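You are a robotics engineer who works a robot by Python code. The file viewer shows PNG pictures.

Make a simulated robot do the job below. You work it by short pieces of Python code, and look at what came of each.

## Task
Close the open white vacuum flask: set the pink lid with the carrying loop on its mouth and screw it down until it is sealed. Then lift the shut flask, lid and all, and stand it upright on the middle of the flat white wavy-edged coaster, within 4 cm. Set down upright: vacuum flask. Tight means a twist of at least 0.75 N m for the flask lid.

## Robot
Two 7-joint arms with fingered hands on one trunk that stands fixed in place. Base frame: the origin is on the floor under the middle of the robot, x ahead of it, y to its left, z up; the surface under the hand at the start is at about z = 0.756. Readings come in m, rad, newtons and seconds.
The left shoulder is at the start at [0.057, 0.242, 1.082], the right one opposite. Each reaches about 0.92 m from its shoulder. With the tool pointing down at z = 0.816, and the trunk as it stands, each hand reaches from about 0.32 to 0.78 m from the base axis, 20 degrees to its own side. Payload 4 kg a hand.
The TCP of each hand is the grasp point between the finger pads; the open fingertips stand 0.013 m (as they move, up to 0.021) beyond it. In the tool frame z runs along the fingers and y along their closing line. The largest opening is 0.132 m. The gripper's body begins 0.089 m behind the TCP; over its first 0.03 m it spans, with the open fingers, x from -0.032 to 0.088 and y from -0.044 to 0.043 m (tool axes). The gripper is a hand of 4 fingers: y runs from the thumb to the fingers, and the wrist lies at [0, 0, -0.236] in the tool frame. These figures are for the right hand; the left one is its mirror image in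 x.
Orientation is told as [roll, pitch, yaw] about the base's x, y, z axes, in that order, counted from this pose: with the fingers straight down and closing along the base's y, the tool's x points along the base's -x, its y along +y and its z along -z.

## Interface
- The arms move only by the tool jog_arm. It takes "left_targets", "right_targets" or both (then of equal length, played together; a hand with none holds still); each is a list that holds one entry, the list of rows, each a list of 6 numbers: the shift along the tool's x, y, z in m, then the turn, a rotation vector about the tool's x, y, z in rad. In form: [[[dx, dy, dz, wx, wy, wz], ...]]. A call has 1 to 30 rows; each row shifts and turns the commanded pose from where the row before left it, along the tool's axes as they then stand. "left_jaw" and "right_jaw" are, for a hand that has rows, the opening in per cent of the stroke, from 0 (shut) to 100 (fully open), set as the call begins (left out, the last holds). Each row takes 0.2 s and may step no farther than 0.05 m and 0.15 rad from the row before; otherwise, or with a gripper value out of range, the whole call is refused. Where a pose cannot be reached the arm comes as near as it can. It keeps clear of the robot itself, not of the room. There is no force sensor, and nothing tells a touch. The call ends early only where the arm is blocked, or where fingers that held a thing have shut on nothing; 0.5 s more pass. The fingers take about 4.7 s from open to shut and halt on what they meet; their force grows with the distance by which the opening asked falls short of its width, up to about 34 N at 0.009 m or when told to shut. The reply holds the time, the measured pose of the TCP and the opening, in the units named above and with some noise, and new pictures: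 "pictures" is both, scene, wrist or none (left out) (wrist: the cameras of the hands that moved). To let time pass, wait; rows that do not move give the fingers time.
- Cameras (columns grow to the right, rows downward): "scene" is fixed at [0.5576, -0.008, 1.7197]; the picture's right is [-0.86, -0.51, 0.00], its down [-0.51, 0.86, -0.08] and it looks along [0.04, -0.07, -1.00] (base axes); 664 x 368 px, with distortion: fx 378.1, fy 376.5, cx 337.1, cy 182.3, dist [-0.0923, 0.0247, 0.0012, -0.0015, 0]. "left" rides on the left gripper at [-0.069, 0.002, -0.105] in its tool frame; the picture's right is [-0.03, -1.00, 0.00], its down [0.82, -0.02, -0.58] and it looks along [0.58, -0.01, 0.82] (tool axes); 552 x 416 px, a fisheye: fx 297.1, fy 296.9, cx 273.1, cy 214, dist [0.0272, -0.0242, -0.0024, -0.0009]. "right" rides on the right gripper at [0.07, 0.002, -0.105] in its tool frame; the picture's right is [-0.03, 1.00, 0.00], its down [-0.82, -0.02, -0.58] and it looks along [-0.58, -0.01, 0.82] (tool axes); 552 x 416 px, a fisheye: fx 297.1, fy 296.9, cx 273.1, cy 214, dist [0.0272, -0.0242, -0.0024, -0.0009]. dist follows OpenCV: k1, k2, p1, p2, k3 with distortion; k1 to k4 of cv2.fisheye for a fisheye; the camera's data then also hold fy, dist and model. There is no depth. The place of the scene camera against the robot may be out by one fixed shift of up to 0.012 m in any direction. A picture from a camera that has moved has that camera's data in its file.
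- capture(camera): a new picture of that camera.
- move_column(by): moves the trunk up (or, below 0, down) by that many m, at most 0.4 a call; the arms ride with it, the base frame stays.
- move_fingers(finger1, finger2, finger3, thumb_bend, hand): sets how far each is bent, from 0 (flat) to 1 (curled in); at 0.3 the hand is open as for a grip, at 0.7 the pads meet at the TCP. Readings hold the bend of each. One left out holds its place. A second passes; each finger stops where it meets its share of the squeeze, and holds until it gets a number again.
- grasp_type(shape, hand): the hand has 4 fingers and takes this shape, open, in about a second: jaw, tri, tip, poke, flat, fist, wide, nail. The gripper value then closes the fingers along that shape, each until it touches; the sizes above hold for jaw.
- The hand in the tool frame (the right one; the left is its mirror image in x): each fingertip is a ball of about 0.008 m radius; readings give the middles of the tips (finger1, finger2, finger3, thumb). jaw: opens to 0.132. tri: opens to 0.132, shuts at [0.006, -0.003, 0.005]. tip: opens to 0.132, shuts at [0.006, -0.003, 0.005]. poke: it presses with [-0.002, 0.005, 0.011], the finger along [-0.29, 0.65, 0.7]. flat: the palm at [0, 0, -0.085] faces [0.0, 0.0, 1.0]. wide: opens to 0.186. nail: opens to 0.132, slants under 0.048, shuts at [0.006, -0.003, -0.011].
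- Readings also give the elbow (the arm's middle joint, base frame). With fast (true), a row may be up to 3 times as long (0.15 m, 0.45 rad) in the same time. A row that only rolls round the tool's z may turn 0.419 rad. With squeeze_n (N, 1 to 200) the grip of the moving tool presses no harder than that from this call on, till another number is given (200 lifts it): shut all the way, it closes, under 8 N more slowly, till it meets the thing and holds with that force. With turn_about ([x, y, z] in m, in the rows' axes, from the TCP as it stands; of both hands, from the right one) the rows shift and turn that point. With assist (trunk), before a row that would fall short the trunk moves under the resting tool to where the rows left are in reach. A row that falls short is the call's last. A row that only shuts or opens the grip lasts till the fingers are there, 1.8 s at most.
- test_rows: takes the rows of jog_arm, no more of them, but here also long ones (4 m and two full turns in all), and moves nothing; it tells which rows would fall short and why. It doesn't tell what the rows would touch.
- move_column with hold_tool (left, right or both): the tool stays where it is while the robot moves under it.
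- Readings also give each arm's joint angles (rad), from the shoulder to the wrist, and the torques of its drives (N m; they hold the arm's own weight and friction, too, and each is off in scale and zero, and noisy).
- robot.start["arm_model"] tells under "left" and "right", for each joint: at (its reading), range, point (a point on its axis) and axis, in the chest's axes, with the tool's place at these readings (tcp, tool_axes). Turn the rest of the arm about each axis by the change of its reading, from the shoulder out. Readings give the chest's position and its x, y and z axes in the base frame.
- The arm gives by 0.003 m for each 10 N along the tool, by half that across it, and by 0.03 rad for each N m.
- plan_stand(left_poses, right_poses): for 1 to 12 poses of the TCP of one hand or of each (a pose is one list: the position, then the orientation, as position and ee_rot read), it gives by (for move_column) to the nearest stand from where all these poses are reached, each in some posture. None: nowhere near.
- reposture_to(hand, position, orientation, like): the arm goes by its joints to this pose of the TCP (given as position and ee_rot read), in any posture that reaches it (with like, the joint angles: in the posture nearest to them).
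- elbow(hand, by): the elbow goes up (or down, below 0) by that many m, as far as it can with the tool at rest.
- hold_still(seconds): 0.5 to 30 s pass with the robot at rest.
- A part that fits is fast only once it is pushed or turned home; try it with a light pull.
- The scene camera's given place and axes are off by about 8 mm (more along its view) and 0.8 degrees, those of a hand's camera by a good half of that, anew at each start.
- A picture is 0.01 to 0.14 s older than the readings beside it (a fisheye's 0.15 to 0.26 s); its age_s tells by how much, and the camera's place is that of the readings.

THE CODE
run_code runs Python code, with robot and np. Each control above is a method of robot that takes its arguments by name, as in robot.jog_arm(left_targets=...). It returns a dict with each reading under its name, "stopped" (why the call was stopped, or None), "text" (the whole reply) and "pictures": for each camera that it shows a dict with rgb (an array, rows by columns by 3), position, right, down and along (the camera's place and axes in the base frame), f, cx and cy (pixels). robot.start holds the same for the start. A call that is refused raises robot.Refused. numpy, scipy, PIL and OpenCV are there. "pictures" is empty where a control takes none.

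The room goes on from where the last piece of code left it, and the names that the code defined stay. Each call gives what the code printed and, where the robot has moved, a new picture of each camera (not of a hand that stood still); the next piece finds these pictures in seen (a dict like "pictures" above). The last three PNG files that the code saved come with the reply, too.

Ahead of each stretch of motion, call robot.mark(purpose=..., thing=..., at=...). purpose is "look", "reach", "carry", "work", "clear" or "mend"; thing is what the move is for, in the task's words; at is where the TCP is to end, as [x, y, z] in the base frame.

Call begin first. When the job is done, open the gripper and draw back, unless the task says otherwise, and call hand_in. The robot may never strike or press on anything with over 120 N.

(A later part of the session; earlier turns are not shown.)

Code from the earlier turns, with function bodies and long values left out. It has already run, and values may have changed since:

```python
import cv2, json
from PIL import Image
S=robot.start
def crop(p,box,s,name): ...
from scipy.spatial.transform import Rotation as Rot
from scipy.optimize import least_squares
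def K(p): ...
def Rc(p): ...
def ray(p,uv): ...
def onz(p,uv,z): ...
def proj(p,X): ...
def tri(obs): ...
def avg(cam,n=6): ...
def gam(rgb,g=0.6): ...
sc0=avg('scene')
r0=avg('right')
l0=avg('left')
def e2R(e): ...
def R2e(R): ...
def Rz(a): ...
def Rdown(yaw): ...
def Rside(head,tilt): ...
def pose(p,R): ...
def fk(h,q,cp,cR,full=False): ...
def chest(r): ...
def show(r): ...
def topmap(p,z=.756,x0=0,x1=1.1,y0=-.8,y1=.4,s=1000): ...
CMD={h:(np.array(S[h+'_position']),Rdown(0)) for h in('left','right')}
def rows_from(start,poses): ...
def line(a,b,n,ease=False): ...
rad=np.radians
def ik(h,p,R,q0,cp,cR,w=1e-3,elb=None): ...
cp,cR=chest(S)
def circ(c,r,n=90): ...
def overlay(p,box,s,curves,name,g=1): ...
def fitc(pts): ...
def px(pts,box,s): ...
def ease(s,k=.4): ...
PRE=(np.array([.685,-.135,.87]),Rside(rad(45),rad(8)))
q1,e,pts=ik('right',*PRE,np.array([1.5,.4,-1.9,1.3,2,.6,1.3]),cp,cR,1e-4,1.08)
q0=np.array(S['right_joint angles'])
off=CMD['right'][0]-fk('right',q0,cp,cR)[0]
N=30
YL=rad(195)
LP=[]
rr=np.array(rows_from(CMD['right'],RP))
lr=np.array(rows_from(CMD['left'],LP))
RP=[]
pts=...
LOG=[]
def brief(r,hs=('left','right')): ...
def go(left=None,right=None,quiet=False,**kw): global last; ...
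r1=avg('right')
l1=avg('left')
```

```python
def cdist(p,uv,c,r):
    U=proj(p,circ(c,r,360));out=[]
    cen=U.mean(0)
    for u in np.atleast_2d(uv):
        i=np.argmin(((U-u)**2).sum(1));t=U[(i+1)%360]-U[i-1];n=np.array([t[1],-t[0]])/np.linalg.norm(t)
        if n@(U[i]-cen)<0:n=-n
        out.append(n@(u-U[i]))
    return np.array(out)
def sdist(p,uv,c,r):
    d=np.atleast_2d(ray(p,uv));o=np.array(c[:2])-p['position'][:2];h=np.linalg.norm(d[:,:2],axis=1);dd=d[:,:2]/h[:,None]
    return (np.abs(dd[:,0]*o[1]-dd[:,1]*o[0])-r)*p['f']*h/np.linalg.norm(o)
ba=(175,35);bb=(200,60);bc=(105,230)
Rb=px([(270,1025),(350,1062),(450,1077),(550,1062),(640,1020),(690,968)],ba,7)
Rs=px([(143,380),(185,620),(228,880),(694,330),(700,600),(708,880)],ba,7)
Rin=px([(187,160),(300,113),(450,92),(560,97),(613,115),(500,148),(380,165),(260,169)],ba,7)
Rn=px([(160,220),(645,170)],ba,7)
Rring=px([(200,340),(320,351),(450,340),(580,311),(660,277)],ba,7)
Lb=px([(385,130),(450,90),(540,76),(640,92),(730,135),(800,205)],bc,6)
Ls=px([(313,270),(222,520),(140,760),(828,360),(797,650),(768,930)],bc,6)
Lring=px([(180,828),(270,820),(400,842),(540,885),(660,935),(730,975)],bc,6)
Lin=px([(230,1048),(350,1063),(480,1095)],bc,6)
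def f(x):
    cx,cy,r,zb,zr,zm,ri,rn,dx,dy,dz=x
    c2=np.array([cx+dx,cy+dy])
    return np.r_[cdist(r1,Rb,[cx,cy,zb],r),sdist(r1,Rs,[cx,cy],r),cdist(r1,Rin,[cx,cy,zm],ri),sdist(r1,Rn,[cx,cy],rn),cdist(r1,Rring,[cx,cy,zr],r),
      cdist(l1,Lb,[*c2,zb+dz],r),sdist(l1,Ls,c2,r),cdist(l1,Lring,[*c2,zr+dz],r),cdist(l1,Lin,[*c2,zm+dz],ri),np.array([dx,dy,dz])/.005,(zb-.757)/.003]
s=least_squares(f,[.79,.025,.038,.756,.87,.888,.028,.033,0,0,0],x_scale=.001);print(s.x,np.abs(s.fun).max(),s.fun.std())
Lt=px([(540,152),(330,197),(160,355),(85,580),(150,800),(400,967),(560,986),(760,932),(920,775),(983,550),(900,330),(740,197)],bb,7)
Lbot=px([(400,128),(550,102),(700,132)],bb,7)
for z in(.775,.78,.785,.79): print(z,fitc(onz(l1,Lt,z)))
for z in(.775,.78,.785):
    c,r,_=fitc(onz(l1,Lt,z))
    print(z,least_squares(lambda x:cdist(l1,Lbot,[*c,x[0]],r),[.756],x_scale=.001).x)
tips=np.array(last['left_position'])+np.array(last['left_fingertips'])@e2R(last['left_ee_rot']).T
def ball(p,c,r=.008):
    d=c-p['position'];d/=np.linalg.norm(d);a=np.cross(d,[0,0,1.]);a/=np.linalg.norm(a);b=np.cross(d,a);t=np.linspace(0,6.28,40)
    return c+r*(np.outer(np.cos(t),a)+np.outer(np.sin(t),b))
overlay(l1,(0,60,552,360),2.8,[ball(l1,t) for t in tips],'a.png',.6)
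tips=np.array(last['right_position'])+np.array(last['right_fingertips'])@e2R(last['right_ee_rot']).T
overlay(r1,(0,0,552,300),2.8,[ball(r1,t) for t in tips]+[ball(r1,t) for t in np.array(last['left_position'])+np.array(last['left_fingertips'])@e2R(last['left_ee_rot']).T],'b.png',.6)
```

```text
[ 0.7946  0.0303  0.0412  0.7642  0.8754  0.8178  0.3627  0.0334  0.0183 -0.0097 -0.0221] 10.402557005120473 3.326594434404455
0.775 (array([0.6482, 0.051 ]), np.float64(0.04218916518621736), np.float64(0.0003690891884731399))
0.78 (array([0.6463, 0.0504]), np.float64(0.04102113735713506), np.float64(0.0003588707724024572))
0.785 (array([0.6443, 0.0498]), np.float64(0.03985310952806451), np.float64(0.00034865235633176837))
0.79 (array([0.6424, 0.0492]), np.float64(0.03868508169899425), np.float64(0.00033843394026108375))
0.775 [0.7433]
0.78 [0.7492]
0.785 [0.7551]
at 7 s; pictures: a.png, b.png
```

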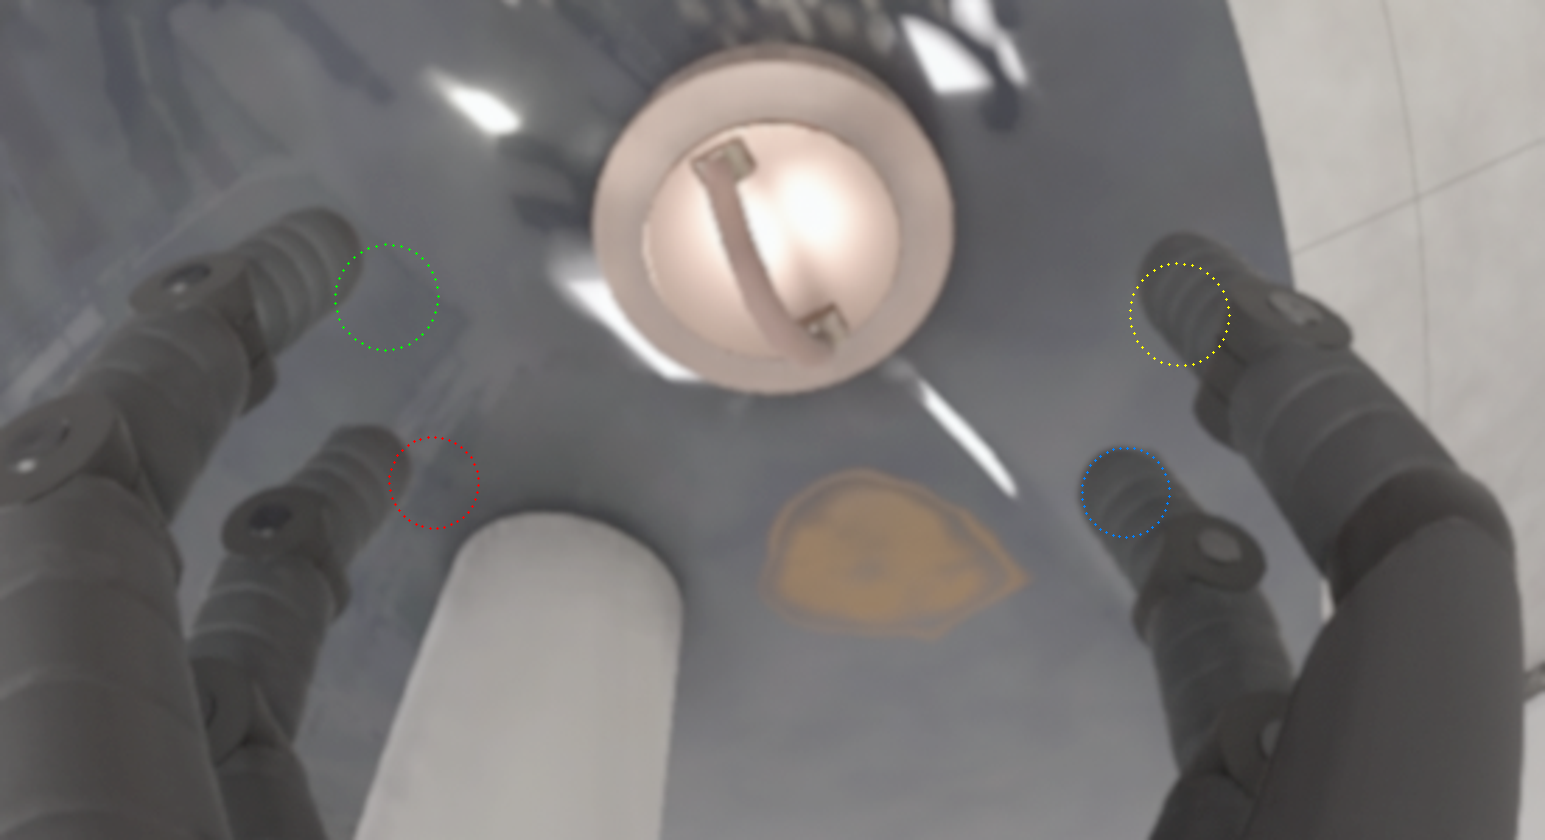

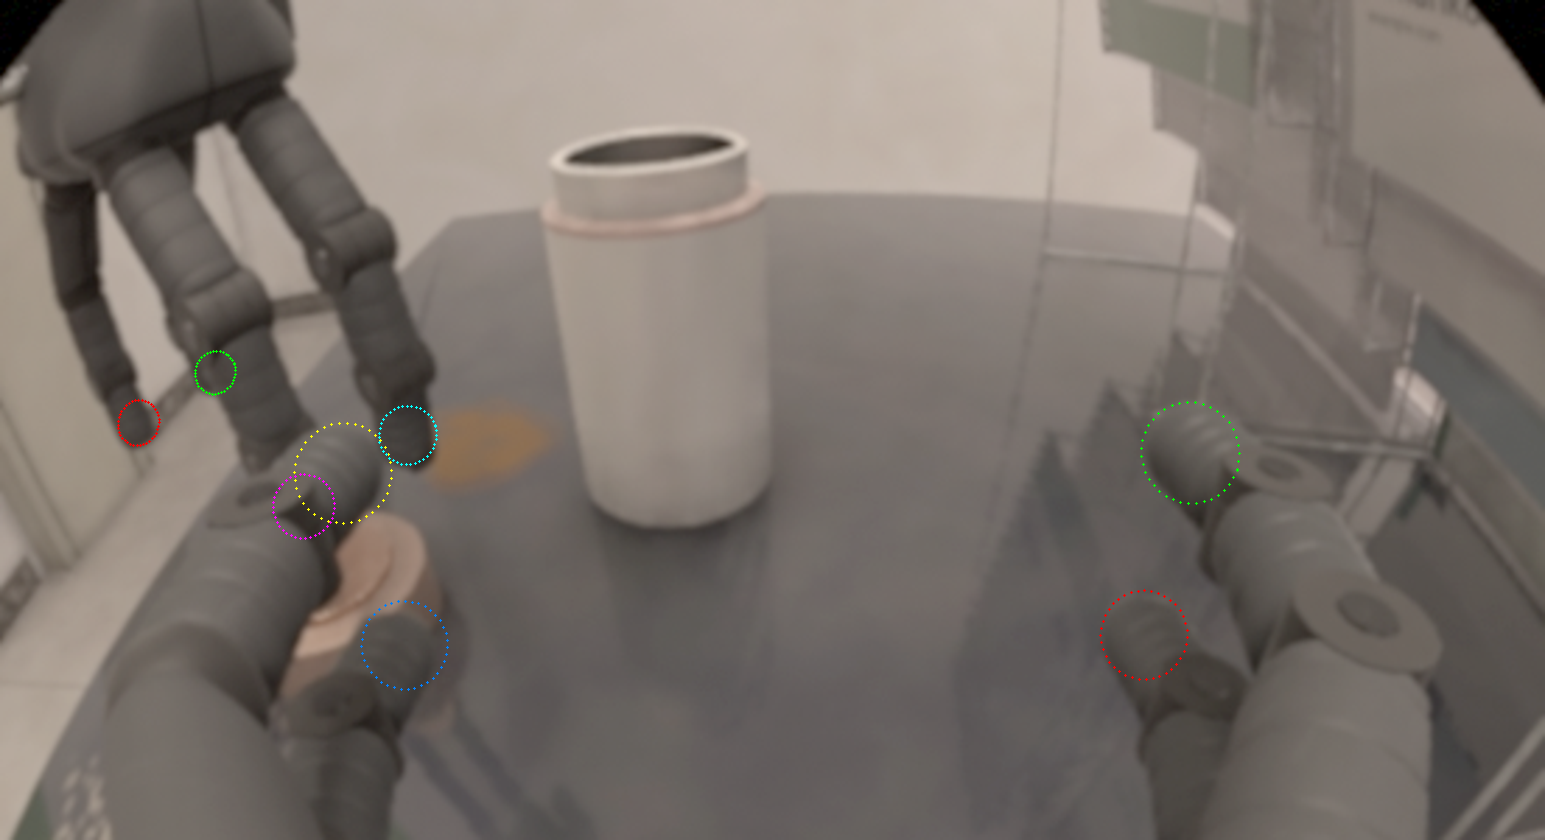

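```python
st1=last
def tiles(items,name,half=30,s=6,g=.55,ncol=4):
    T=[]
    for p,(u,v) in items:
        im=np.array(Image.fromarray(gam(p['rgb'],g)).crop((u-half,v-half,u+half,v+half)).resize((2*half*s,2*half*s),Image.BICUBIC))
        T.append(im)
    rows=[np.hstack(T[i:i+ncol]) for i in range(0,len(T),ncol)]
    Image.fromarray(np.vstack(rows)).save(name)
from scipy.ndimage import map_coordinates,gaussian_filter
def fit_tip(p,c0,r0_,ang,span=75):
    g=gaussian_filter(p['rgb'].astype(float).mean(2),.6);c=np.array(c0,float);r=r0_
    for it in range(4):
        pts=[]
        for a in rad(np.linspace(ang-span,ang+span,21)):
            d=np.array([np.cos(a),np.sin(a)]);t=np.arange(r-4,r+4,.1)
            v=map_coordinates(g,[c[1]+t*d[1],c[0]+t*d[0]],order=3);gr=np.gradient(v);pts.append(c+t[np.argmax(gr)]*d)
        pts=np.array(pts)
        s=least_squares(lambda x:np.linalg.norm(pts-x[:2],axis=1)-x[2],[*c,r],loss='soft_l1',f_scale=.4);c=s.x[:2];r=s.x[2]
    return c,r,pts
TI={'l0':(l0,[((85,152),-55),((106,226),-60),((428,237),-120),((453,164),-125)]),
    'l1':(l1,[((112,150),-45),((131,226),-50),((401,235),-125),((423,159),-130)]),
    'r0':(r0,[((438,161),-120),((420,227),-110),((129,234),-70),((108,169),-55)]),
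    'r1':(r1,[((426,160),-135),((408,227),-120),((140,233),-60),((121,168),-50)])}
TF={};T=[]
for k,(p,L) in TI.items():
    TF[k]=[]
    for c0,ang in L:
        c,r,pts=fit_tip(p,c0,15.5,ang);TF[k].append((c,r));print(k,c.round(1),round(r,1))
        u,v=c0;im=np.array(Image.fromarray(gam(p['rgb'],.5)).crop((u-25,v-25,u+25,v+25)).resize((300,300),Image.BICUBIC))
        for q in pts: cv2.circle(im,(int((q[0]+.5-u+25)*6),int((q[1]+.5-v+25)*6)),2,(255,0,0),-1)
        cv2.circle(im,(int((c[0]+.5-u+25)*6),int((c[1]+.5-v+25)*6)),int(r*6),(0,255,0),1);T.append(im)
Image.fromarray(np.vstack([np.hstack(T[i:i+4]) for i in range(0,16,4)])).save('a.png')
```

```text
l0 [ 84.9 152.6] 16.8
l0 [105.5 226.7] 16.1
l0 [426.4 236.3] 16.1
l0 [450.9 161.7] 15.5
l1 [111.1 151.7] 18.1
l1 [129.4 227.5] 16.9
l1 [401.9 236.1] 17.1
l1 [423.5 160.3] 17.6
r0 [436.5 159.9] 15.0
r0 [418.9 226.7] 14.4
r0 [128.9 233.9] 15.4
r0 [107.9 168.7] 15.9
r1 [420.8 159.7] 12.3
r1 [408.3 228.2] 14.6
r1 [138.4 234. ] 15.5
r1 [120.7 168.1] 15.5
at 7 s; pictures: a.png
```

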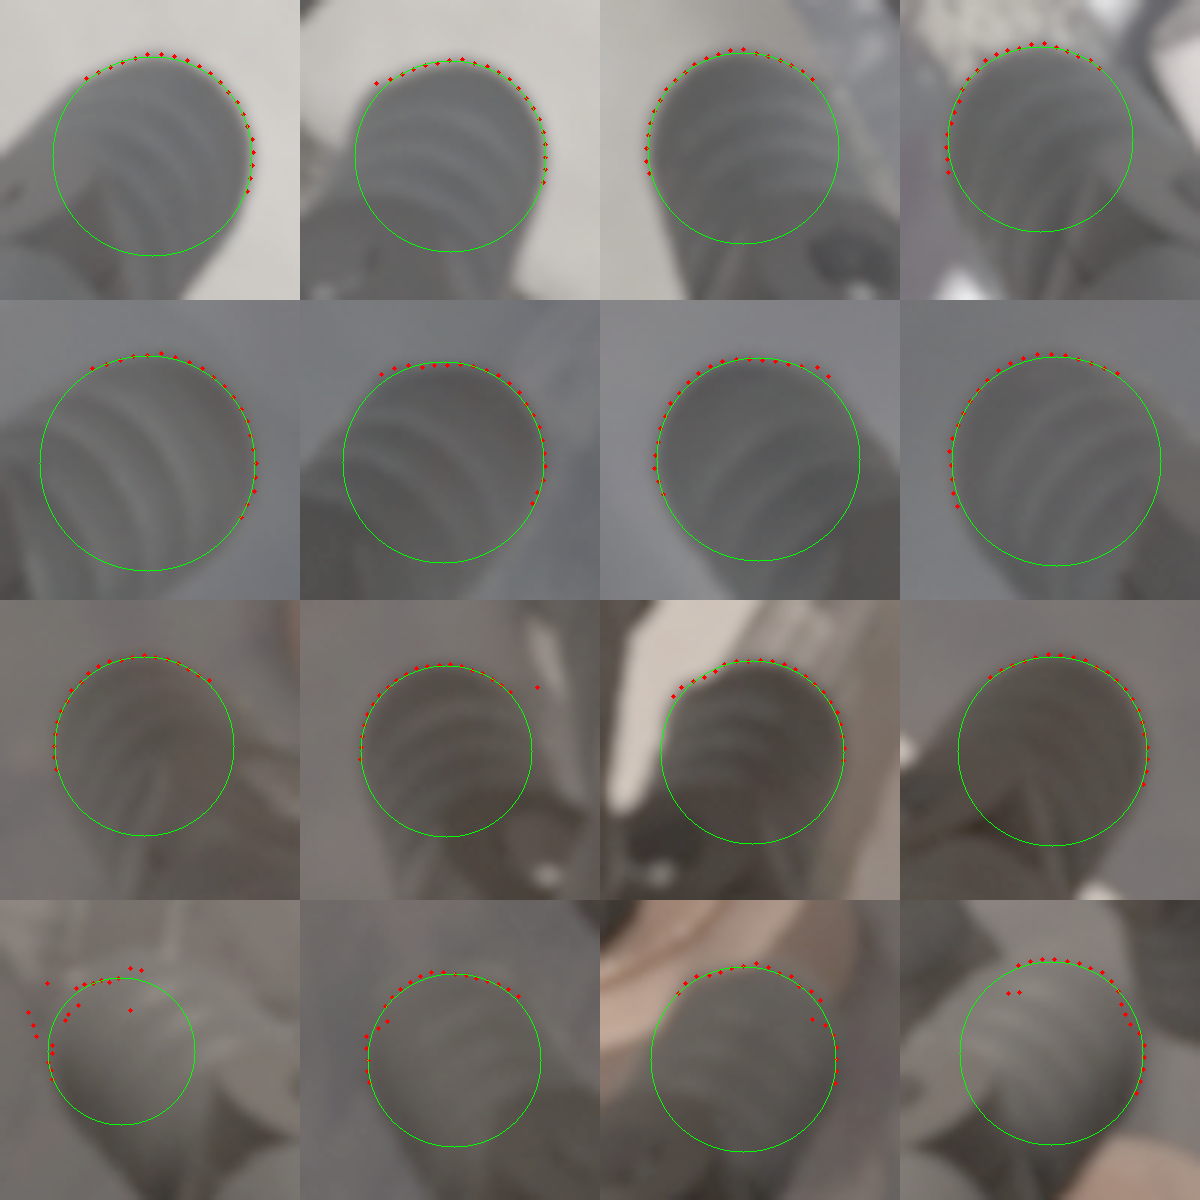

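```python
def adj(p,x):
    R=Rc(p);R2=R@Rot.from_rotvec(x[3:6]).as_matrix();q=dict(p)
    q['position']=p['position']+R@x[:3];q['right'],q['down'],q['along']=R2.T;return q
def cdist(p,uv,c,r):
    uv=np.atleast_2d(uv)
    g=lambda u:np.linalg.norm(np.atleast_2d(onz(p,u,c[2]))[:,:2]-np.array(c[:2]),axis=1)-r
    g0=g(uv);return g0/np.hypot((g(uv+[.1,0])-g0)*10,(g(uv+[0,.1])-g0)*10)
def tipsW(st,h,dy,dz):
    w=st[h+'_gripper_width']/2+.008+dy;sx=1 if h=='right' else -1
    t=np.array([[.018*sx,w,.005+dz],[-.018*sx,w,.005+dz],[-.018*sx,-w,.005+dz],[.018*sx,-w,.005+dz]])
    t[:,1]=np.sign(t[:,1])*(np.abs(np.array(st[h+'_fingertips'])[:,1]).mean()+dy)
    return t
CAMT={'left':(np.array([-.069,.002,-.105]),),'right':(np.array([.07,.002,-.105]),)}
# tool pose from a picture's camera pose
TC={}
for h,p,st in(('left',S['pictures']['left'],S),('right',S['pictures']['right'],S)):
    R=e2R(st[h+'_ee_rot']);TC[h]=(R.T@(p['position']-np.array(st[h+'_position'])),R.T@Rc(p));print(h,TC[h][0])
def tool_of(p,h):
    R=Rc(p)@TC[h][1].T;return p['position']-R@TC[h][0],R
print(tool_of(l1,'left')[0],tool_of(r1,'right')[0])
Sb=px([(500,262),(550,310),(572,370),(568,430),(540,485),(500,518),(440,537)],(210,140),10)
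Sm=px([(300,188),(443,335),(295,483),(146,335),(402,232),(400,440)],(210,140),10)
Sl=px([(850,615),(1003,768),(850,920),(697,768)],(210,140),10)
R0l=px([(465,140),(530,175),(553,250),(415,419),(350,385),(325,305),(355,215),(405,165)],(420,100),7)
R0lb=px([(420,117),(340,165),(288,270)],(420,100),7)
L0l=px([(185,20),(230,105),(325,143),(410,105),(443,20)],(320,0),5)
names='cx cy r zb zr zm ri rn lx ly lr lz dy dz ox oy oz'.split()
def f(x,parts=False):
    xl,xr,xs=x[:6],x[6:12],x[12:18]
    cx,cy,r,zb,zr,zm,ri,rn,lx,ly,lr,lz,dy,dz,ox,oy,oz=x[18:]
    L0,L1,R0_,R1,SC=adj(l0,xl),adj(l1,xl),adj(r0,xr),adj(r1,xr),adj(sc0,xs)
    e=[cdist(R1,Rb,[cx,cy,zb+.001],r-.0005),sdist(R1,Rs,[cx,cy],r),cdist(R1,Rin,[cx,cy,zm],ri),sdist(R1,Rn,[cx,cy],rn),cdist(R1,Rring,[cx,cy,zr],r),
      cdist(L1,Lb,[cx,cy,zb+.001],r-.0005),sdist(L1,Ls,[cx,cy],r),cdist(L1,Lring,[cx,cy,zr],r),cdist(L1,Lin,[cx,cy,zm],ri),
      cdist(SC,Sb,[cx,cy,zb],r),cdist(SC,Sm,[cx,cy,zm],rn),cdist(SC,Sl,[lx,ly,lz],lr),cdist(L1,Lt,[lx,ly,lz],lr),cdist(L1,Lbot,[lx,ly,zb],lr)*.5,cdist(R0_,R0l,[lx,ly,lz],lr),cdist(R0_,R0lb,[lx,ly,zb],lr)*.5,cdist(L0,L0l,[lx,ly,lz],lr),
      proj(SC,[ox,oy,oz])-[340.7,105.8],proj(R0_,[ox,oy,oz])-[320,151.5],proj(L0,[ox,oy,oz])-[529.2,31.3]]
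    for k,p,pa,st,h in(('l0',l0,L0,S,'left'),('l1',l1,L1,st1,'left'),('r0',r0,R0_,S,'right'),('r1',r1,R1,st1,'right')):
        P,R=tool_of(p,h);w=np.ones((4,1))*.6
        if k=='r1':w[0]=0
        e.append(((proj(pa,P+tipsW(st,h,dy,dz)@R.T)-np.array([c for c,_ in TF[k]]))*w).ravel())
    e+= [xl[:3]/.005*.5,xl[3:]/.008*.5,xr[:3]/.005*.5,xr[3:]/.008*.5,xs[:3]/.01*.5,xs[3:]/.014*.5,np.array([(zb-.756)/.002,dy/.002,dz/.002])*.5]
    return e if parts else np.concatenate(e)
x0=np.r_[np.zeros(18),[.79,.025,.038,.756,.87,.888,.028,.033,.645,.05,.038,.782,0,0,.69,-.253,.762]]
s=least_squares(f,x0,x_scale=.001,loss='soft_l1');X=s.x
print(X[:6],X[6:12],X[12:18]);print(dict(zip(names,X[18:].round(4).tolist())))
for e in f(X,True):print(np.round(e,1))
```

```text
left [-0.0694 -0.0007 -0.1051]
right [ 0.0694  0.0031 -0.1058]
[0.6454 0.0465 0.8505] [ 0.683  -0.1332  0.873 ]
[ 0.0005  0.0014  0.0169  0.0035  0.0041 -0.0048] [-0.0011 -0.0007  0.0049 -0.0066  0.004   0.0011] [ 0.0034  0.0086  0.0114  0.0085 -0.0076  0.0053]
{'cx': 0.7922, 'cy': 0.0259, 'r': 0.0376, 'zb': 0.7593, 'zr': 0.8736, 'zm': 0.8803, 'ri': 0.0383, 'rn': 0.0326, 'lx': 0.651, 'ly': 0.0529, 'lr': 0.0382, 'lz': 0.779, 'dy': -0.0016, 'dz': -0.0009, 'ox': 0.6938, 'oy': -0.2522, 'oz': 0.7642}
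[ 1.2  0.2  0.5  0.3 -0.  -0.1]
[0.5 0.  0.4 0.3 0.3 0.6]
[ 4.4  6.4  6.9  6.3  4.8 -0.4 -1.9  0.7]
[ 0.2 -0.6]
[ 0.4  0.7  0.4 -0.2 -0.5]
[-0.4 -0.2 -0.1 -0.2 -0.5 -0.7]
[-0.1 -0.3 -0.1  0.6  0.2 -0.4]
[ 0.1  1.2  0.5 -0.7 -1.4 -1. ]
[-0.3 -5.3 -4.8]
[ 0.2  0.  -0.  -0.   0.1 -0.1 -0.2]
[ 0.5 -0.3 -0.   1.  -0.1 -0.1]
[-0.4  0.9 -0.1 -1.4]
[-0.   0.1 -1.4 -0.2  0.9 -0.1  0.   0.1 -0.9 -0.4 -0.5  0. ]
[0.5 0.9 1. ]
[ 0.4  0.7  1.   1.4  0.5  0.3 -0.2 -0.6]
[ 0.  -0.6  0.1]
[ 1.   0.9  0.1 -1.   0.1]
[ 0.3 -0.9]
[0.3 0.1]
[-0.4  0.1]
[-0.6  0.8  0.1 -0.2 -1.  -1.1 -0.5  0.8]
[-0.2  0.4  0.6 -0.  -1.4 -1.1 -0.6 -0.1]
[ 1.1  0.7  0.4  0.3 -0.9 -0.2 -1.7  0.2]
[ 0.   0.  -0.5 -0.3  0.6 -0.3 -1.6 -0.1]
[0.1 0.1 1.7]
[ 0.2  0.3 -0.3]
[-0.1 -0.1  0.5]
[-0.4  0.2  0.1]
[0.2 0.4 0.6]
[ 0.3 -0.3  0.2]
[ 0.8 -0.4 -0.2]
at 7 s; pictures: none, as the robot has not moved
```

```python
for h,p0,p1 in(('left',l0,l1),('right',r0,r1)):
    print(h,S['pictures'][h]['position'],p0['position'],np.array(S[h+'_position'])+e2R(S[h+'_ee_rot'])@CAMT[h][0])
    print(h,seen[h]['position'],p1['position'],np.array(st1[h+'_position'])+e2R(st1[h+'_ee_rot'])@CAMT[h][0])
    print(np.array([robot.capture(camera=h)['pictures'][h]['position'] for i in range(4)]))
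x0=X.copy();x0[18+5]=.893;x0[18+6]=.028
s=least_squares(f,x0,x_scale=.001,loss='soft_l1');X=s.x
print(X[:6],X[6:12],X[12:18]);print(dict(zip(names,X[18:].round(4).tolist())))
for e in f(X,True):print(np.round(e,1))
```

```text
left [0.6031 0.2037 1.2221] [0.6031 0.2037 1.2221] [0.6027 0.2064 1.222 ]
left [0.5781 0.0295 0.9556] [0.5781 0.0295 0.9556] [0.5782 0.0325 0.9579]
[[0.5781 0.0295 0.9556]
 [0.5781 0.0295 0.9556]
 [0.5781 0.0295 0.9556]
 [0.5781 0.0295 0.9556]]
right [ 0.4941 -0.3268  1.2208] [ 0.4941 -0.3268  1.2208] [ 0.4935 -0.3279  1.22  ]
right [ 0.6179 -0.2022  0.9568] [ 0.6179 -0.2022  0.9568] [ 0.6188 -0.2024  0.9574]
[[ 0.6179 -0.2022  0.9568]
 [ 0.6179 -0.2022  0.9568]
 [ 0.6179 -0.2022  0.9568]
 [ 0.6179 -0.2022  0.9568]]
[ 0.0006  0.0025  0.0172  0.0081  0.0027 -0.004 ] [-0.0006  0.001   0.0041  0.0003 -0.0001  0.004 ] [-0.0057  0.0031  0.005   0.0027  0.0024  0.006 ]
{'cx': 0.7915, 'cy': 0.0258, 'r': 0.0375, 'zb': 0.7602, 'zr': 0.8742, 'zm': 0.8938, 'ri': 0.0273, 'rn': 0.0326, 'lx': 0.6515, 'ly': 0.0529, 'lr': 0.0383, 'lz': 0.7785, 'dy': -0.0021, 'dz': -0.0021, 'ox': 0.6934, 'oy': -0.2532, 'oz': 0.7627}
[ 1.1 -0.   0.2 -0.  -0.3 -0.3]
[0.5 0.1 0.6 0.7 0.5 0.6]
[ 0.9 -1.5 -1.1 -1.1  1.2 -1.1 -1.  -0.8]
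[ 0.  -0.3]
[-0.3  0.2 -0.  -0.5 -0.7]
[-0.2  0.   0.1  0.  -0.3 -0.6]
[-0.1 -0.4 -0.4  0.4  0.1 -0.4]
[ 0.4  1.6  1.  -0.2 -0.8 -0.4]
[-0.2  0.  -0.2]
[ 0.2 -0.1 -0.3 -0.3 -0.2 -0.3 -0.3]
[ 0.2 -0.  -0.1  0.3  0.   0.1]
[-0.6  0.9  0.1 -1.3]
[-0.2 -0.  -1.4 -0.2  1.  -0.1  0.   0.2 -0.8 -0.3 -0.5 -0. ]
[0.7 1.1 1.2]
[ 0.7  0.8  0.9  1.   0.3  0.4 -0.  -0.3]
[ 0.3 -0.2  0.3]
[ 0.8  0.7 -0.1 -1.1  0.2]
[ 0.3 -0.5]
[0.1 0.5]
[-0.8  0.5]
[-0.9  0.6 -0.   0.1 -0.6 -0.9 -0.1  0.5]
[-0.4  0.2  0.6  0.3 -1.1 -0.8 -0.3 -0.5]
[ 0.6  0.   0.2  0.1 -0.3 -0.  -1.1  0.3]
[ 0.  -0.  -0.8 -0.5  1.1 -0.2 -1.1 -0.1]
[0.1 0.2 1.7]
[ 0.5  0.2 -0.2]
[-0.1  0.1  0.4]
[ 0.  -0.   0.3]
[-0.3  0.2  0.3]
[0.1 0.1 0.2]
[ 1.  -0.5 -0.5]
at 7 s; pictures: none, as the robot has not moved
```

```python
MOUNT={}
for h,prs in(('left',[(l0,S),(l1,st1)]),('right',[(r0,S),(r1,st1)])):
    Ms=[e2R(st[h+'_ee_rot']).T@Rc(p) for p,st in prs]
    MOUNT[h]=(CAMT[h][0],Rot.from_matrix(Ms).mean().as_matrix())
def toolpose(p,st,h):
    R=Rot.from_matrix([e2R(st[h+'_ee_rot']),Rc(p)@MOUNT[h][1].T]).mean().as_matrix()
    a=np.array(st[h+'_position']);b=p['position']-R@MOUNT[h][0]
    return (a+b)/2,R
def mounted(p,st,h):
    P,R=toolpose(p,st,h);q=dict(p);q['position']=P+R@MOUNT[h][0];q['right'],q['down'],q['along']=(R@MOUNT[h][1]).T;q['tool']=(P,R);return q
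l0,l1,r0,r1=mounted(l0,S,'left'),mounted(l1,st1,'left'),mounted(r0,S,'right'),mounted(r1,st1,'right')
def tool_of(p,h): return p['tool']
for h in('left','right'):print(h,fk(h,st1[h+'_joint angles'],*chest(st1))[0],st1[h+'_position'])
s=least_squares(f,X,x_scale=.001,loss='soft_l1');X=s.x
print(X[:6],X[6:12],X[12:18]);print(dict(zip(names,X[18:].round(4).tolist())),s.cost)
print(l1['tool'][0],r1['tool'][0])
print(np.sqrt(np.diag(np.linalg.inv(s.jac.T@s.jac)))*.6)
```

```text
left [0.6431 0.0513 0.8542] [0.6444, 0.0517, 0.8528]
right [ 0.6824 -0.1343  0.8752] [0.6842, -0.1347, 0.8734]
[ 0.004   0.0017  0.0171  0.0055 -0.0045 -0.0081] [0.     0.002  0.0033 0.0035 0.0018 0.0052] [-0.0106  0.0012 -0.0054 -0.0017  0.0057  0.0103]
{'cx': 0.7957, 'cy': 0.0289, 'r': 0.0385, 'zb': 0.7575, 'zr': 0.8737, 'zm': 0.8939, 'ri': 0.0276, 'rn': 0.0332, 'lx': 0.6511, 'ly': 0.0559, 'lr': 0.0385, 'lz': 0.7786, 'dy': -0.002, 'dz': -0.0018, 'ox': 0.6934, 'oy': -0.2518, 'oz': 0.7599} 17.035762760220727
[0.6444 0.0502 0.8517] [ 0.6837 -0.1346  0.873 ]
[0.0005 0.0006 0.0006 0.0025 0.0027 0.0019 0.0005 0.0007 0.0008 0.0028 0.0022 0.002  0.0073 0.0061 0.0046 0.0063 0.0075 0.0056 0.0006 0.0004 0.0002 0.0008
 0.0006 0.0007 0.0008 0.0004 0.0005 0.0003 0.0003 0.0014 0.0004 0.0006 0.0012 0.001  0.0022]
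at 7 s; pictures: none, as the robot has not moved
```

```python
XC={'left':X[:6].copy(),'right':X[6:12].copy(),'scene':X[12:18].copy()}
robot.mark(purpose='reach',thing='pink lid',at=[.652,.0545,.772])
a=CMD['left'][0];b=np.array([.652,.0545,.772]);P=[]
for i in range(1,7):
    s_=ease(i/6,.6);P.append((np.r_[a[:2]+(b-a)[:2]*min(1,s_*1.5),a[2]+(b-a)[2]*s_],Rdown(YL)))
r=go(left=P,left_jaw=73)
def cam(h,n=4,st=None):
    p=avg(h,n)
    if h!='scene': p=mounted(p,st or last,h)
    return adj(p,XC[h])
l2=cam('left');r2=cam('right')
G=dict(zip(names,X[18:]))
overlay(l2,(76,60,476,380),3,[circ([G['lx'],G['ly'],G['lz']],G['lr']),circ([G['lx'],G['ly'],G['zb']],G['lr'])],'a.png',.8)
overlay(r2,(20,100,220,300),5,[circ([G['lx'],G['ly'],G['lz']],G['lr']),circ([G['lx'],G['ly'],G['zb']],G['lr'])],'b.png',.6)
```

```text
t 8.9 stopped None chest [0.038, 0.0006, 1.0831]
left pos [0.6504, 0.054, 0.7746] err [-0.0016 -0.0005  0.0026] roterr [-0.003  0.    -0.004] w 0.0922
   q [1.845, 0.113, -2.093, 1.009, -1.169, 1.222, 2.618] tau [16.69, 0.04, 4.52, -2.38, -0.16, 0.16, -0.31] elbow [0.4087, 0.2547, 1.1135]
   tips [[-0.0184, 0.0569, 0.0047], [0.0186, 0.0557, 0.0053], [0.0177, -0.0561, 0.0047], [-0.0182, -0.0562, 0.0046]] [0.41, 0.41, 0.41, 0.42]
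right pos [0.6844, -0.1351, 0.8735] err [-0.0006 -0.0001  0.0035] roterr [-0.    -0.001 -0.003] w 0.1174
   q [1.18, 0.915, -1.33, 1.702, 0.176, 0.01, 2.618] tau [15.21, 4.94, 9.03, 1.89, -0.02, 0.6, -0.07] elbow [0.2639, -0.5019, 0.9631]
   tips [[0.0181, 0.0666, 0.005], [-0.0182, 0.067, 0.0053], [-0.0177, -0.0667, 0.0058], [0.0179, -0.0675, 0.0047]] [0.34, 0.34, 0.34, 0.35]
at 9 s; pictures: scene, left, a.png, b.png
```

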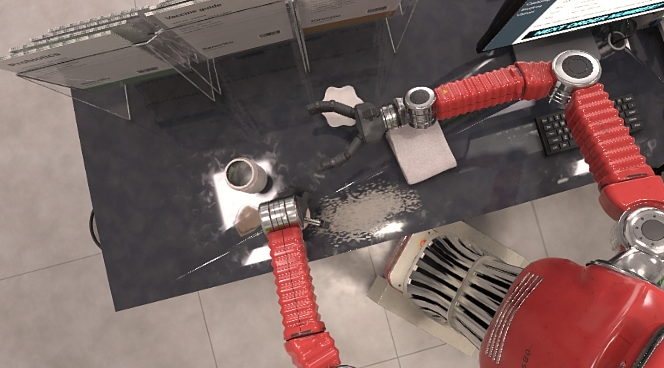

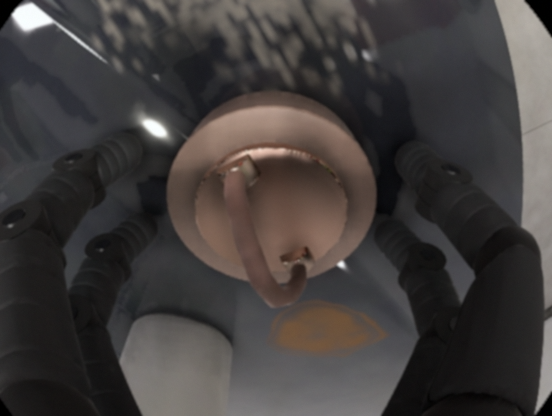

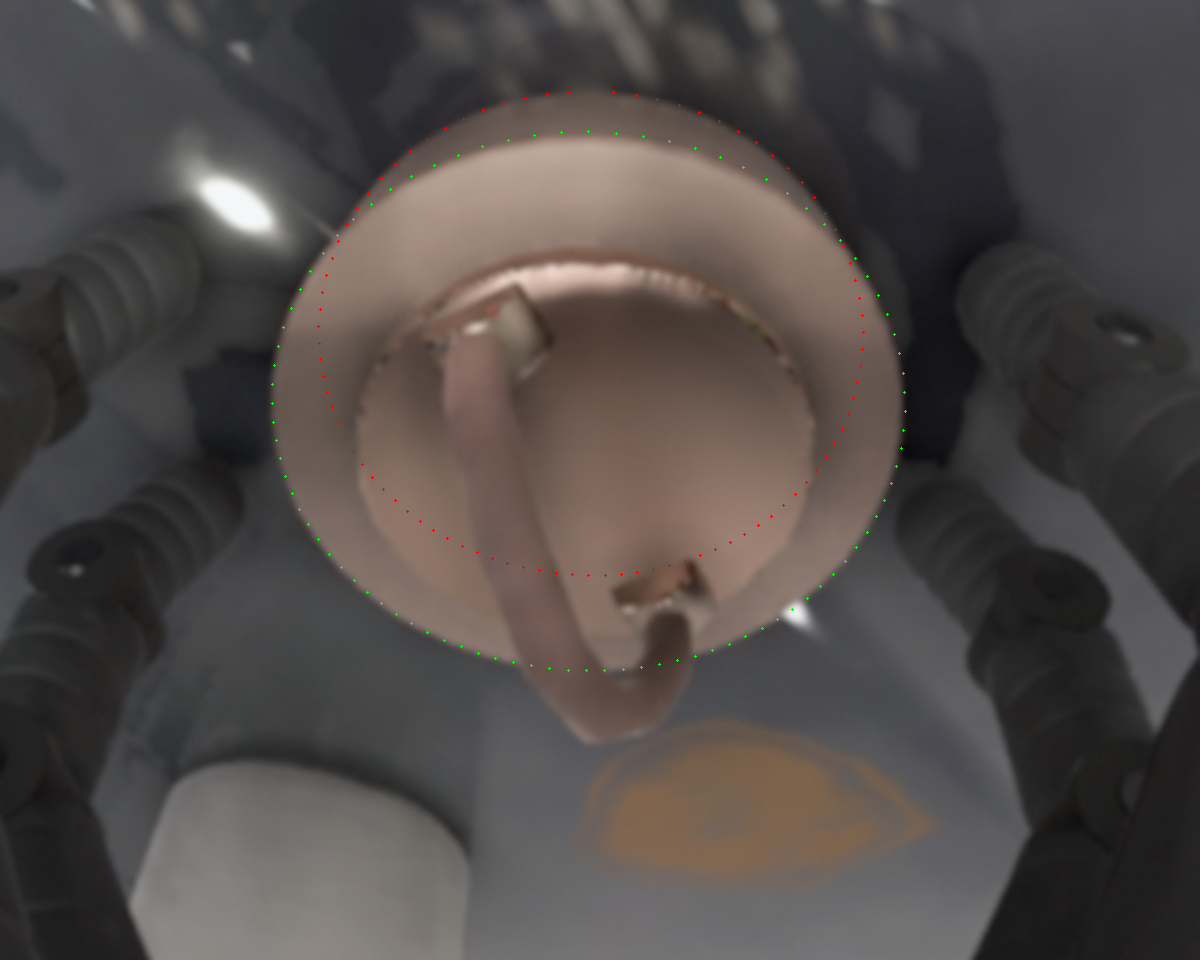

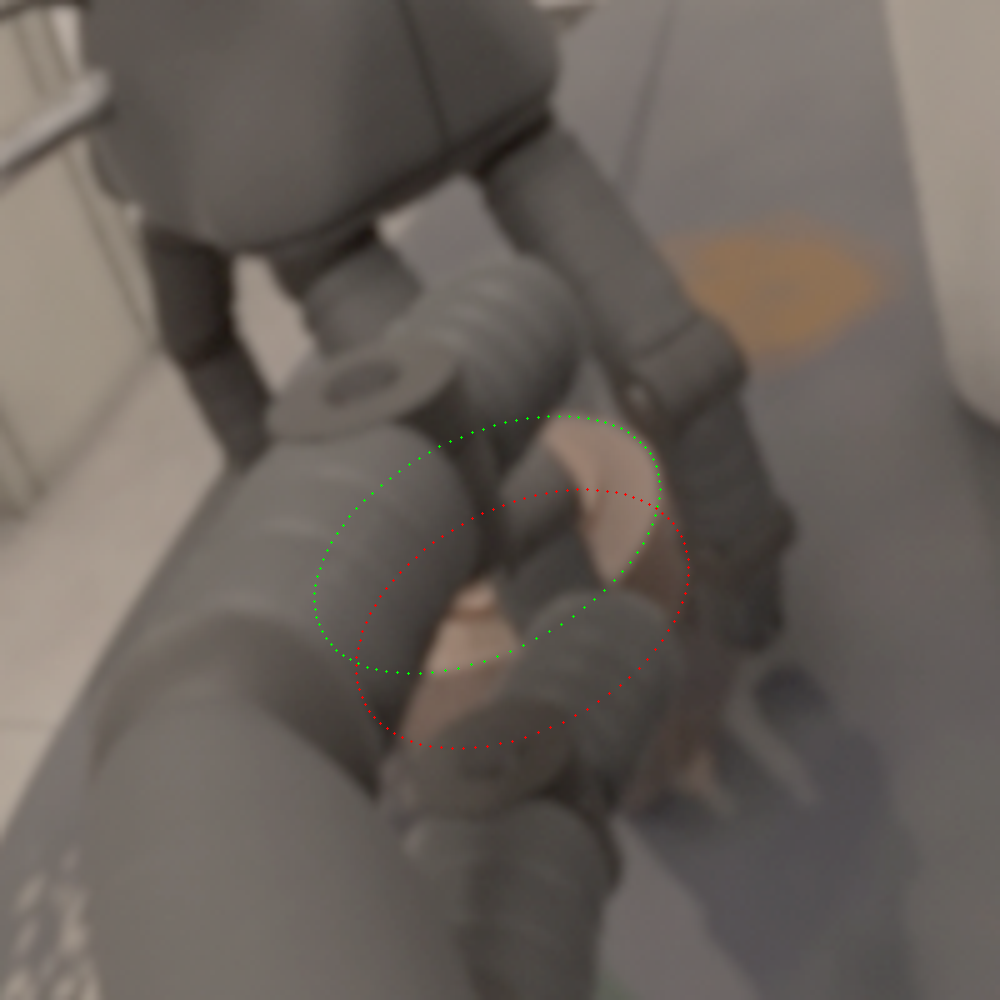

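```python
r=go(left=[CMD['left']],left_jaw=0)
l3=cam('left')
overlay(l3,(76,60,476,380),3,[circ([G['lx'],G['ly'],G['lz']],G['lr']),circ([G['lx'],G['ly'],G['zb']],G['lr'])],'a.png',.8)
```

```text
t 11.2 stopped None chest [0.0381, 0.0006, 1.0831]
left pos [0.6504, 0.0539, 0.7745] err [-0.0016 -0.0006  0.0025] roterr [-0.003  0.    -0.004] w 0.0595
   q [1.845, 0.115, -2.093, 1.011, -1.171, 1.222, 2.618] tau [16.86, 0.22, 5.02, -2.74, 0.01, 0.25, -0.34] elbow [0.4087, 0.2547, 1.1135]
   tips [[-0.0175, 0.0365, 0.0051], [0.018, 0.0369, 0.0048], [0.0178, -0.0393, 0.0048], [-0.0194, -0.0387, 0.0053]] [0.53, 0.53, 0.52, 0.51]
right pos [0.6845, -0.1351, 0.8733] err [-0.0005 -0.0001  0.0033] roterr [-0.    -0.001 -0.003] w 0.1174
   q [1.18, 0.913, -1.33, 1.702, 0.176, 0.01, 2.618] tau [15.44, 5.53, 8.8, 2.39, -0.02, 0.53, -0.02] elbow [0.2639, -0.5019, 0.9631]
   tips [[0.0181, 0.0666, 0.005], [-0.0182, 0.067, 0.0053], [-0.0177, -0.0667, 0.0058], [0.0179, -0.0675, 0.0047]] [0.34, 0.34, 0.34, 0.35]
at 11 s; pictures: scene, left, a.png
```

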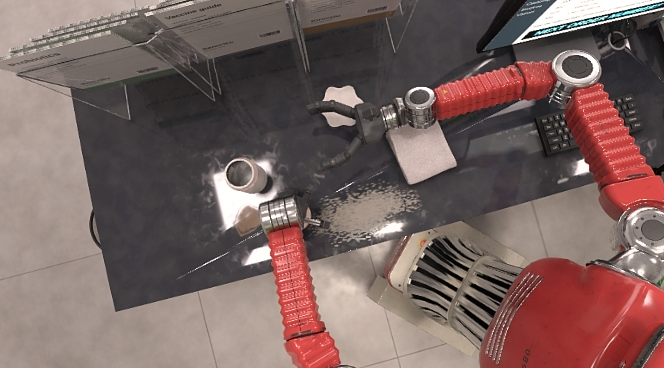

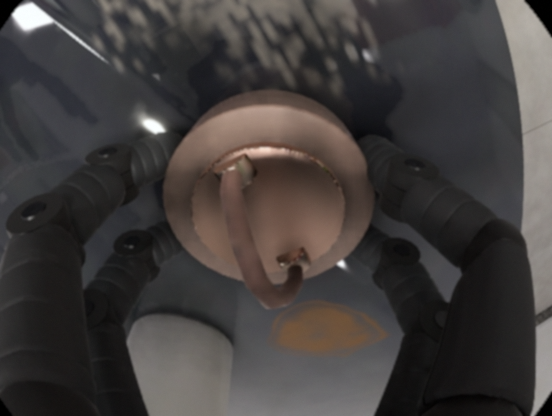

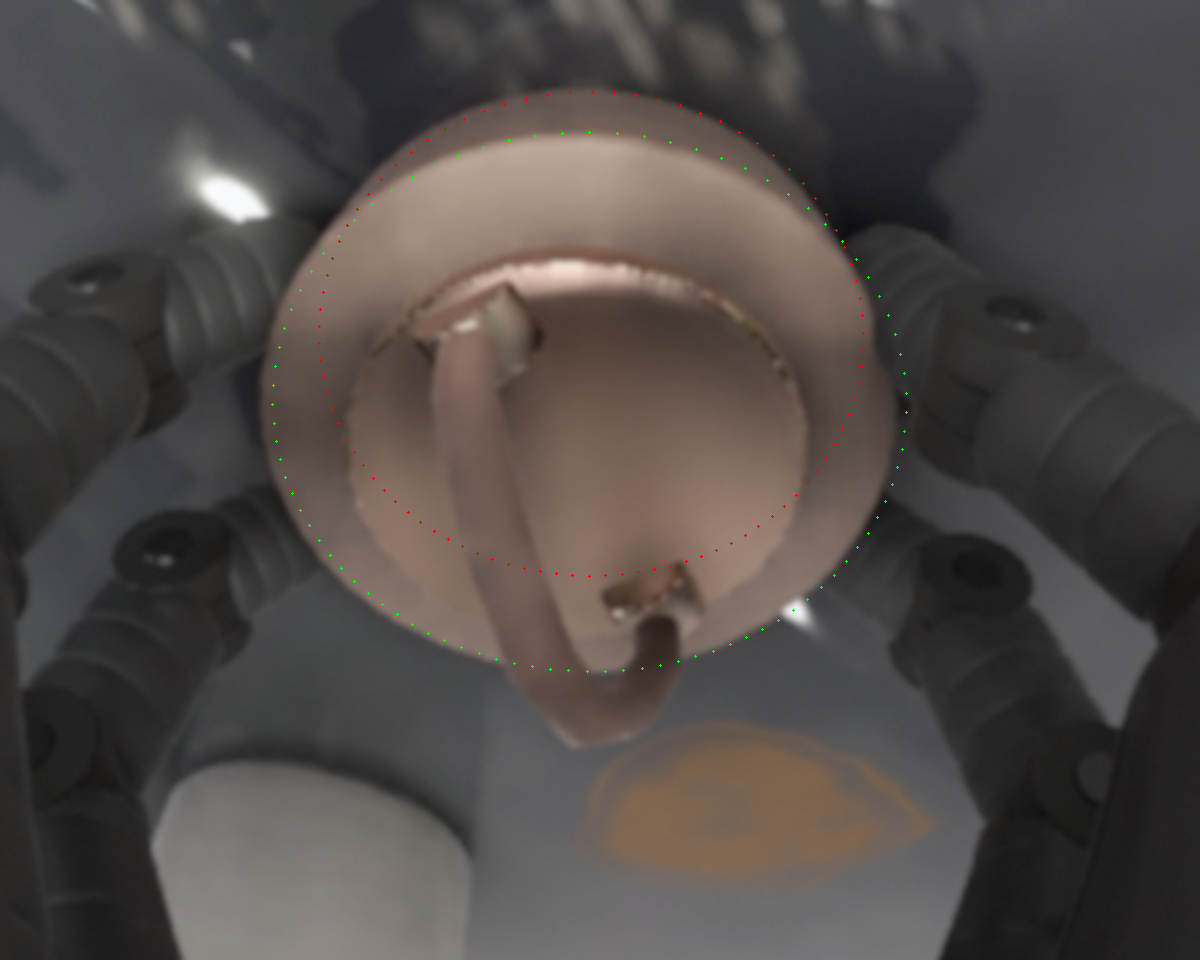

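```python
def interp(a,b,s): 
    w=Rot.from_matrix(a[1].T@b[1]).as_rotvec();return (np.array(a[0])*(1-s)+np.array(b[0])*s,a[1]@Rot.from_rotvec(w*s).as_matrix())
def sm(s): s=np.clip(s,0,1);return 3*s*s-2*s**3
OFFR=np.array([-.0006,0,.0034]);OFFL=np.array([-.0016,0,.0026])
TL=rad(5);RG=Rside(rad(52),TL)
GR=(np.array([.795,.0285,.833])-.002*RG[:,2]-OFFR,RG)
LU=(np.array([.652,.0545,.965]),Rdown(YL))
n=20
LP=[interp(CMD['left'],LU,sm(i/9)) for i in range(1,n+1)]
RP=[interp(CMD['right'],GR,sm((i-3)/(n-3))) for i in range(1,n+1)]
print(robot.test_rows(left_targets=[rows_from(CMD['left'],LP)],right_targets=[rows_from(CMD['right'],RP)])['text'])
robot.mark(purpose='reach',thing='vacuum flask (right hand), lifting the pink lid (left hand)',at=GR[0].tolist())
r=go(left=LP,right=RP)
r4=cam('right');l4=cam('left')
def flask_curves(c,dz=0): return [circ([*c,G['zm']+dz],G['rn']),circ([*c,G['zm']+dz],G['ri']),circ([*c,G['zr']+dz],G['r']),circ([*c,G['zb']+dz],G['r'])]
overlay(r4,(0,0,552,416),2.5,flask_curves([G['cx'],G['cy']]),'a.png',.7)
overlay(l4,(0,0,552,416),2.5,flask_curves([G['cx'],G['cy']]),'b.png',.8)
```

```text
every row is in reach
left fingertips at the last pose, as now bent (base frame): [[0.643, 0.014, 0.962], [0.677, 0.024, 0.962], [0.658, 0.097, 0.962], [0.622, 0.087, 0.962]]
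right fingertips at the last pose, as now bent (base frame): [[0.851, -0.008, 0.849], [0.849, -0.01, 0.813], [0.743, 0.072, 0.813], [0.744, 0.074, 0.849]]
t 15.7 stopped None chest [0.0382, 0.0006, 1.0831]
left pos [0.6489, 0.0571, 0.9667] err [-0.0031  0.0026  0.0017] roterr [-0.003  0.    -0.004] w 0.0592
   q [2.105, 0.131, -1.97, 0.969, -1.058, 1.522, 2.574] tau [16.25, 1.22, 4.63, -3.01, -0.03, 0.24, -0.34] elbow [0.3867, 0.2604, 1.2054]
   tips [[-0.0175, 0.0365, 0.0051], [0.018, 0.0369, 0.0048], [0.0178, -0.0393, 0.0048], [-0.0194, -0.0387, 0.0053]] [0.53, 0.53, 0.52, 0.51]
right pos [0.7937, 0.0286, 0.8335] err [-0.0007  0.0017  0.0037] roterr [ 0.001 -0.002 -0.007] w 0.1174
   q [1.297, 0.298, -1.45, 0.911, 0.194, 0.318, 2.583] tau [21.13, 0.73, 6.75, 1.95, 0.26, 0.45, -0.07] elbow [0.3782, -0.3149, 0.9454]
   tips [[0.0181, 0.0666, 0.005], [-0.0182, 0.067, 0.0053], [-0.0177, -0.0667, 0.0058], [0.0179, -0.0675, 0.0047]] [0.34, 0.34, 0.34, 0.35]
at 16 s; pictures: scene, right, left, a.png, b.png
```

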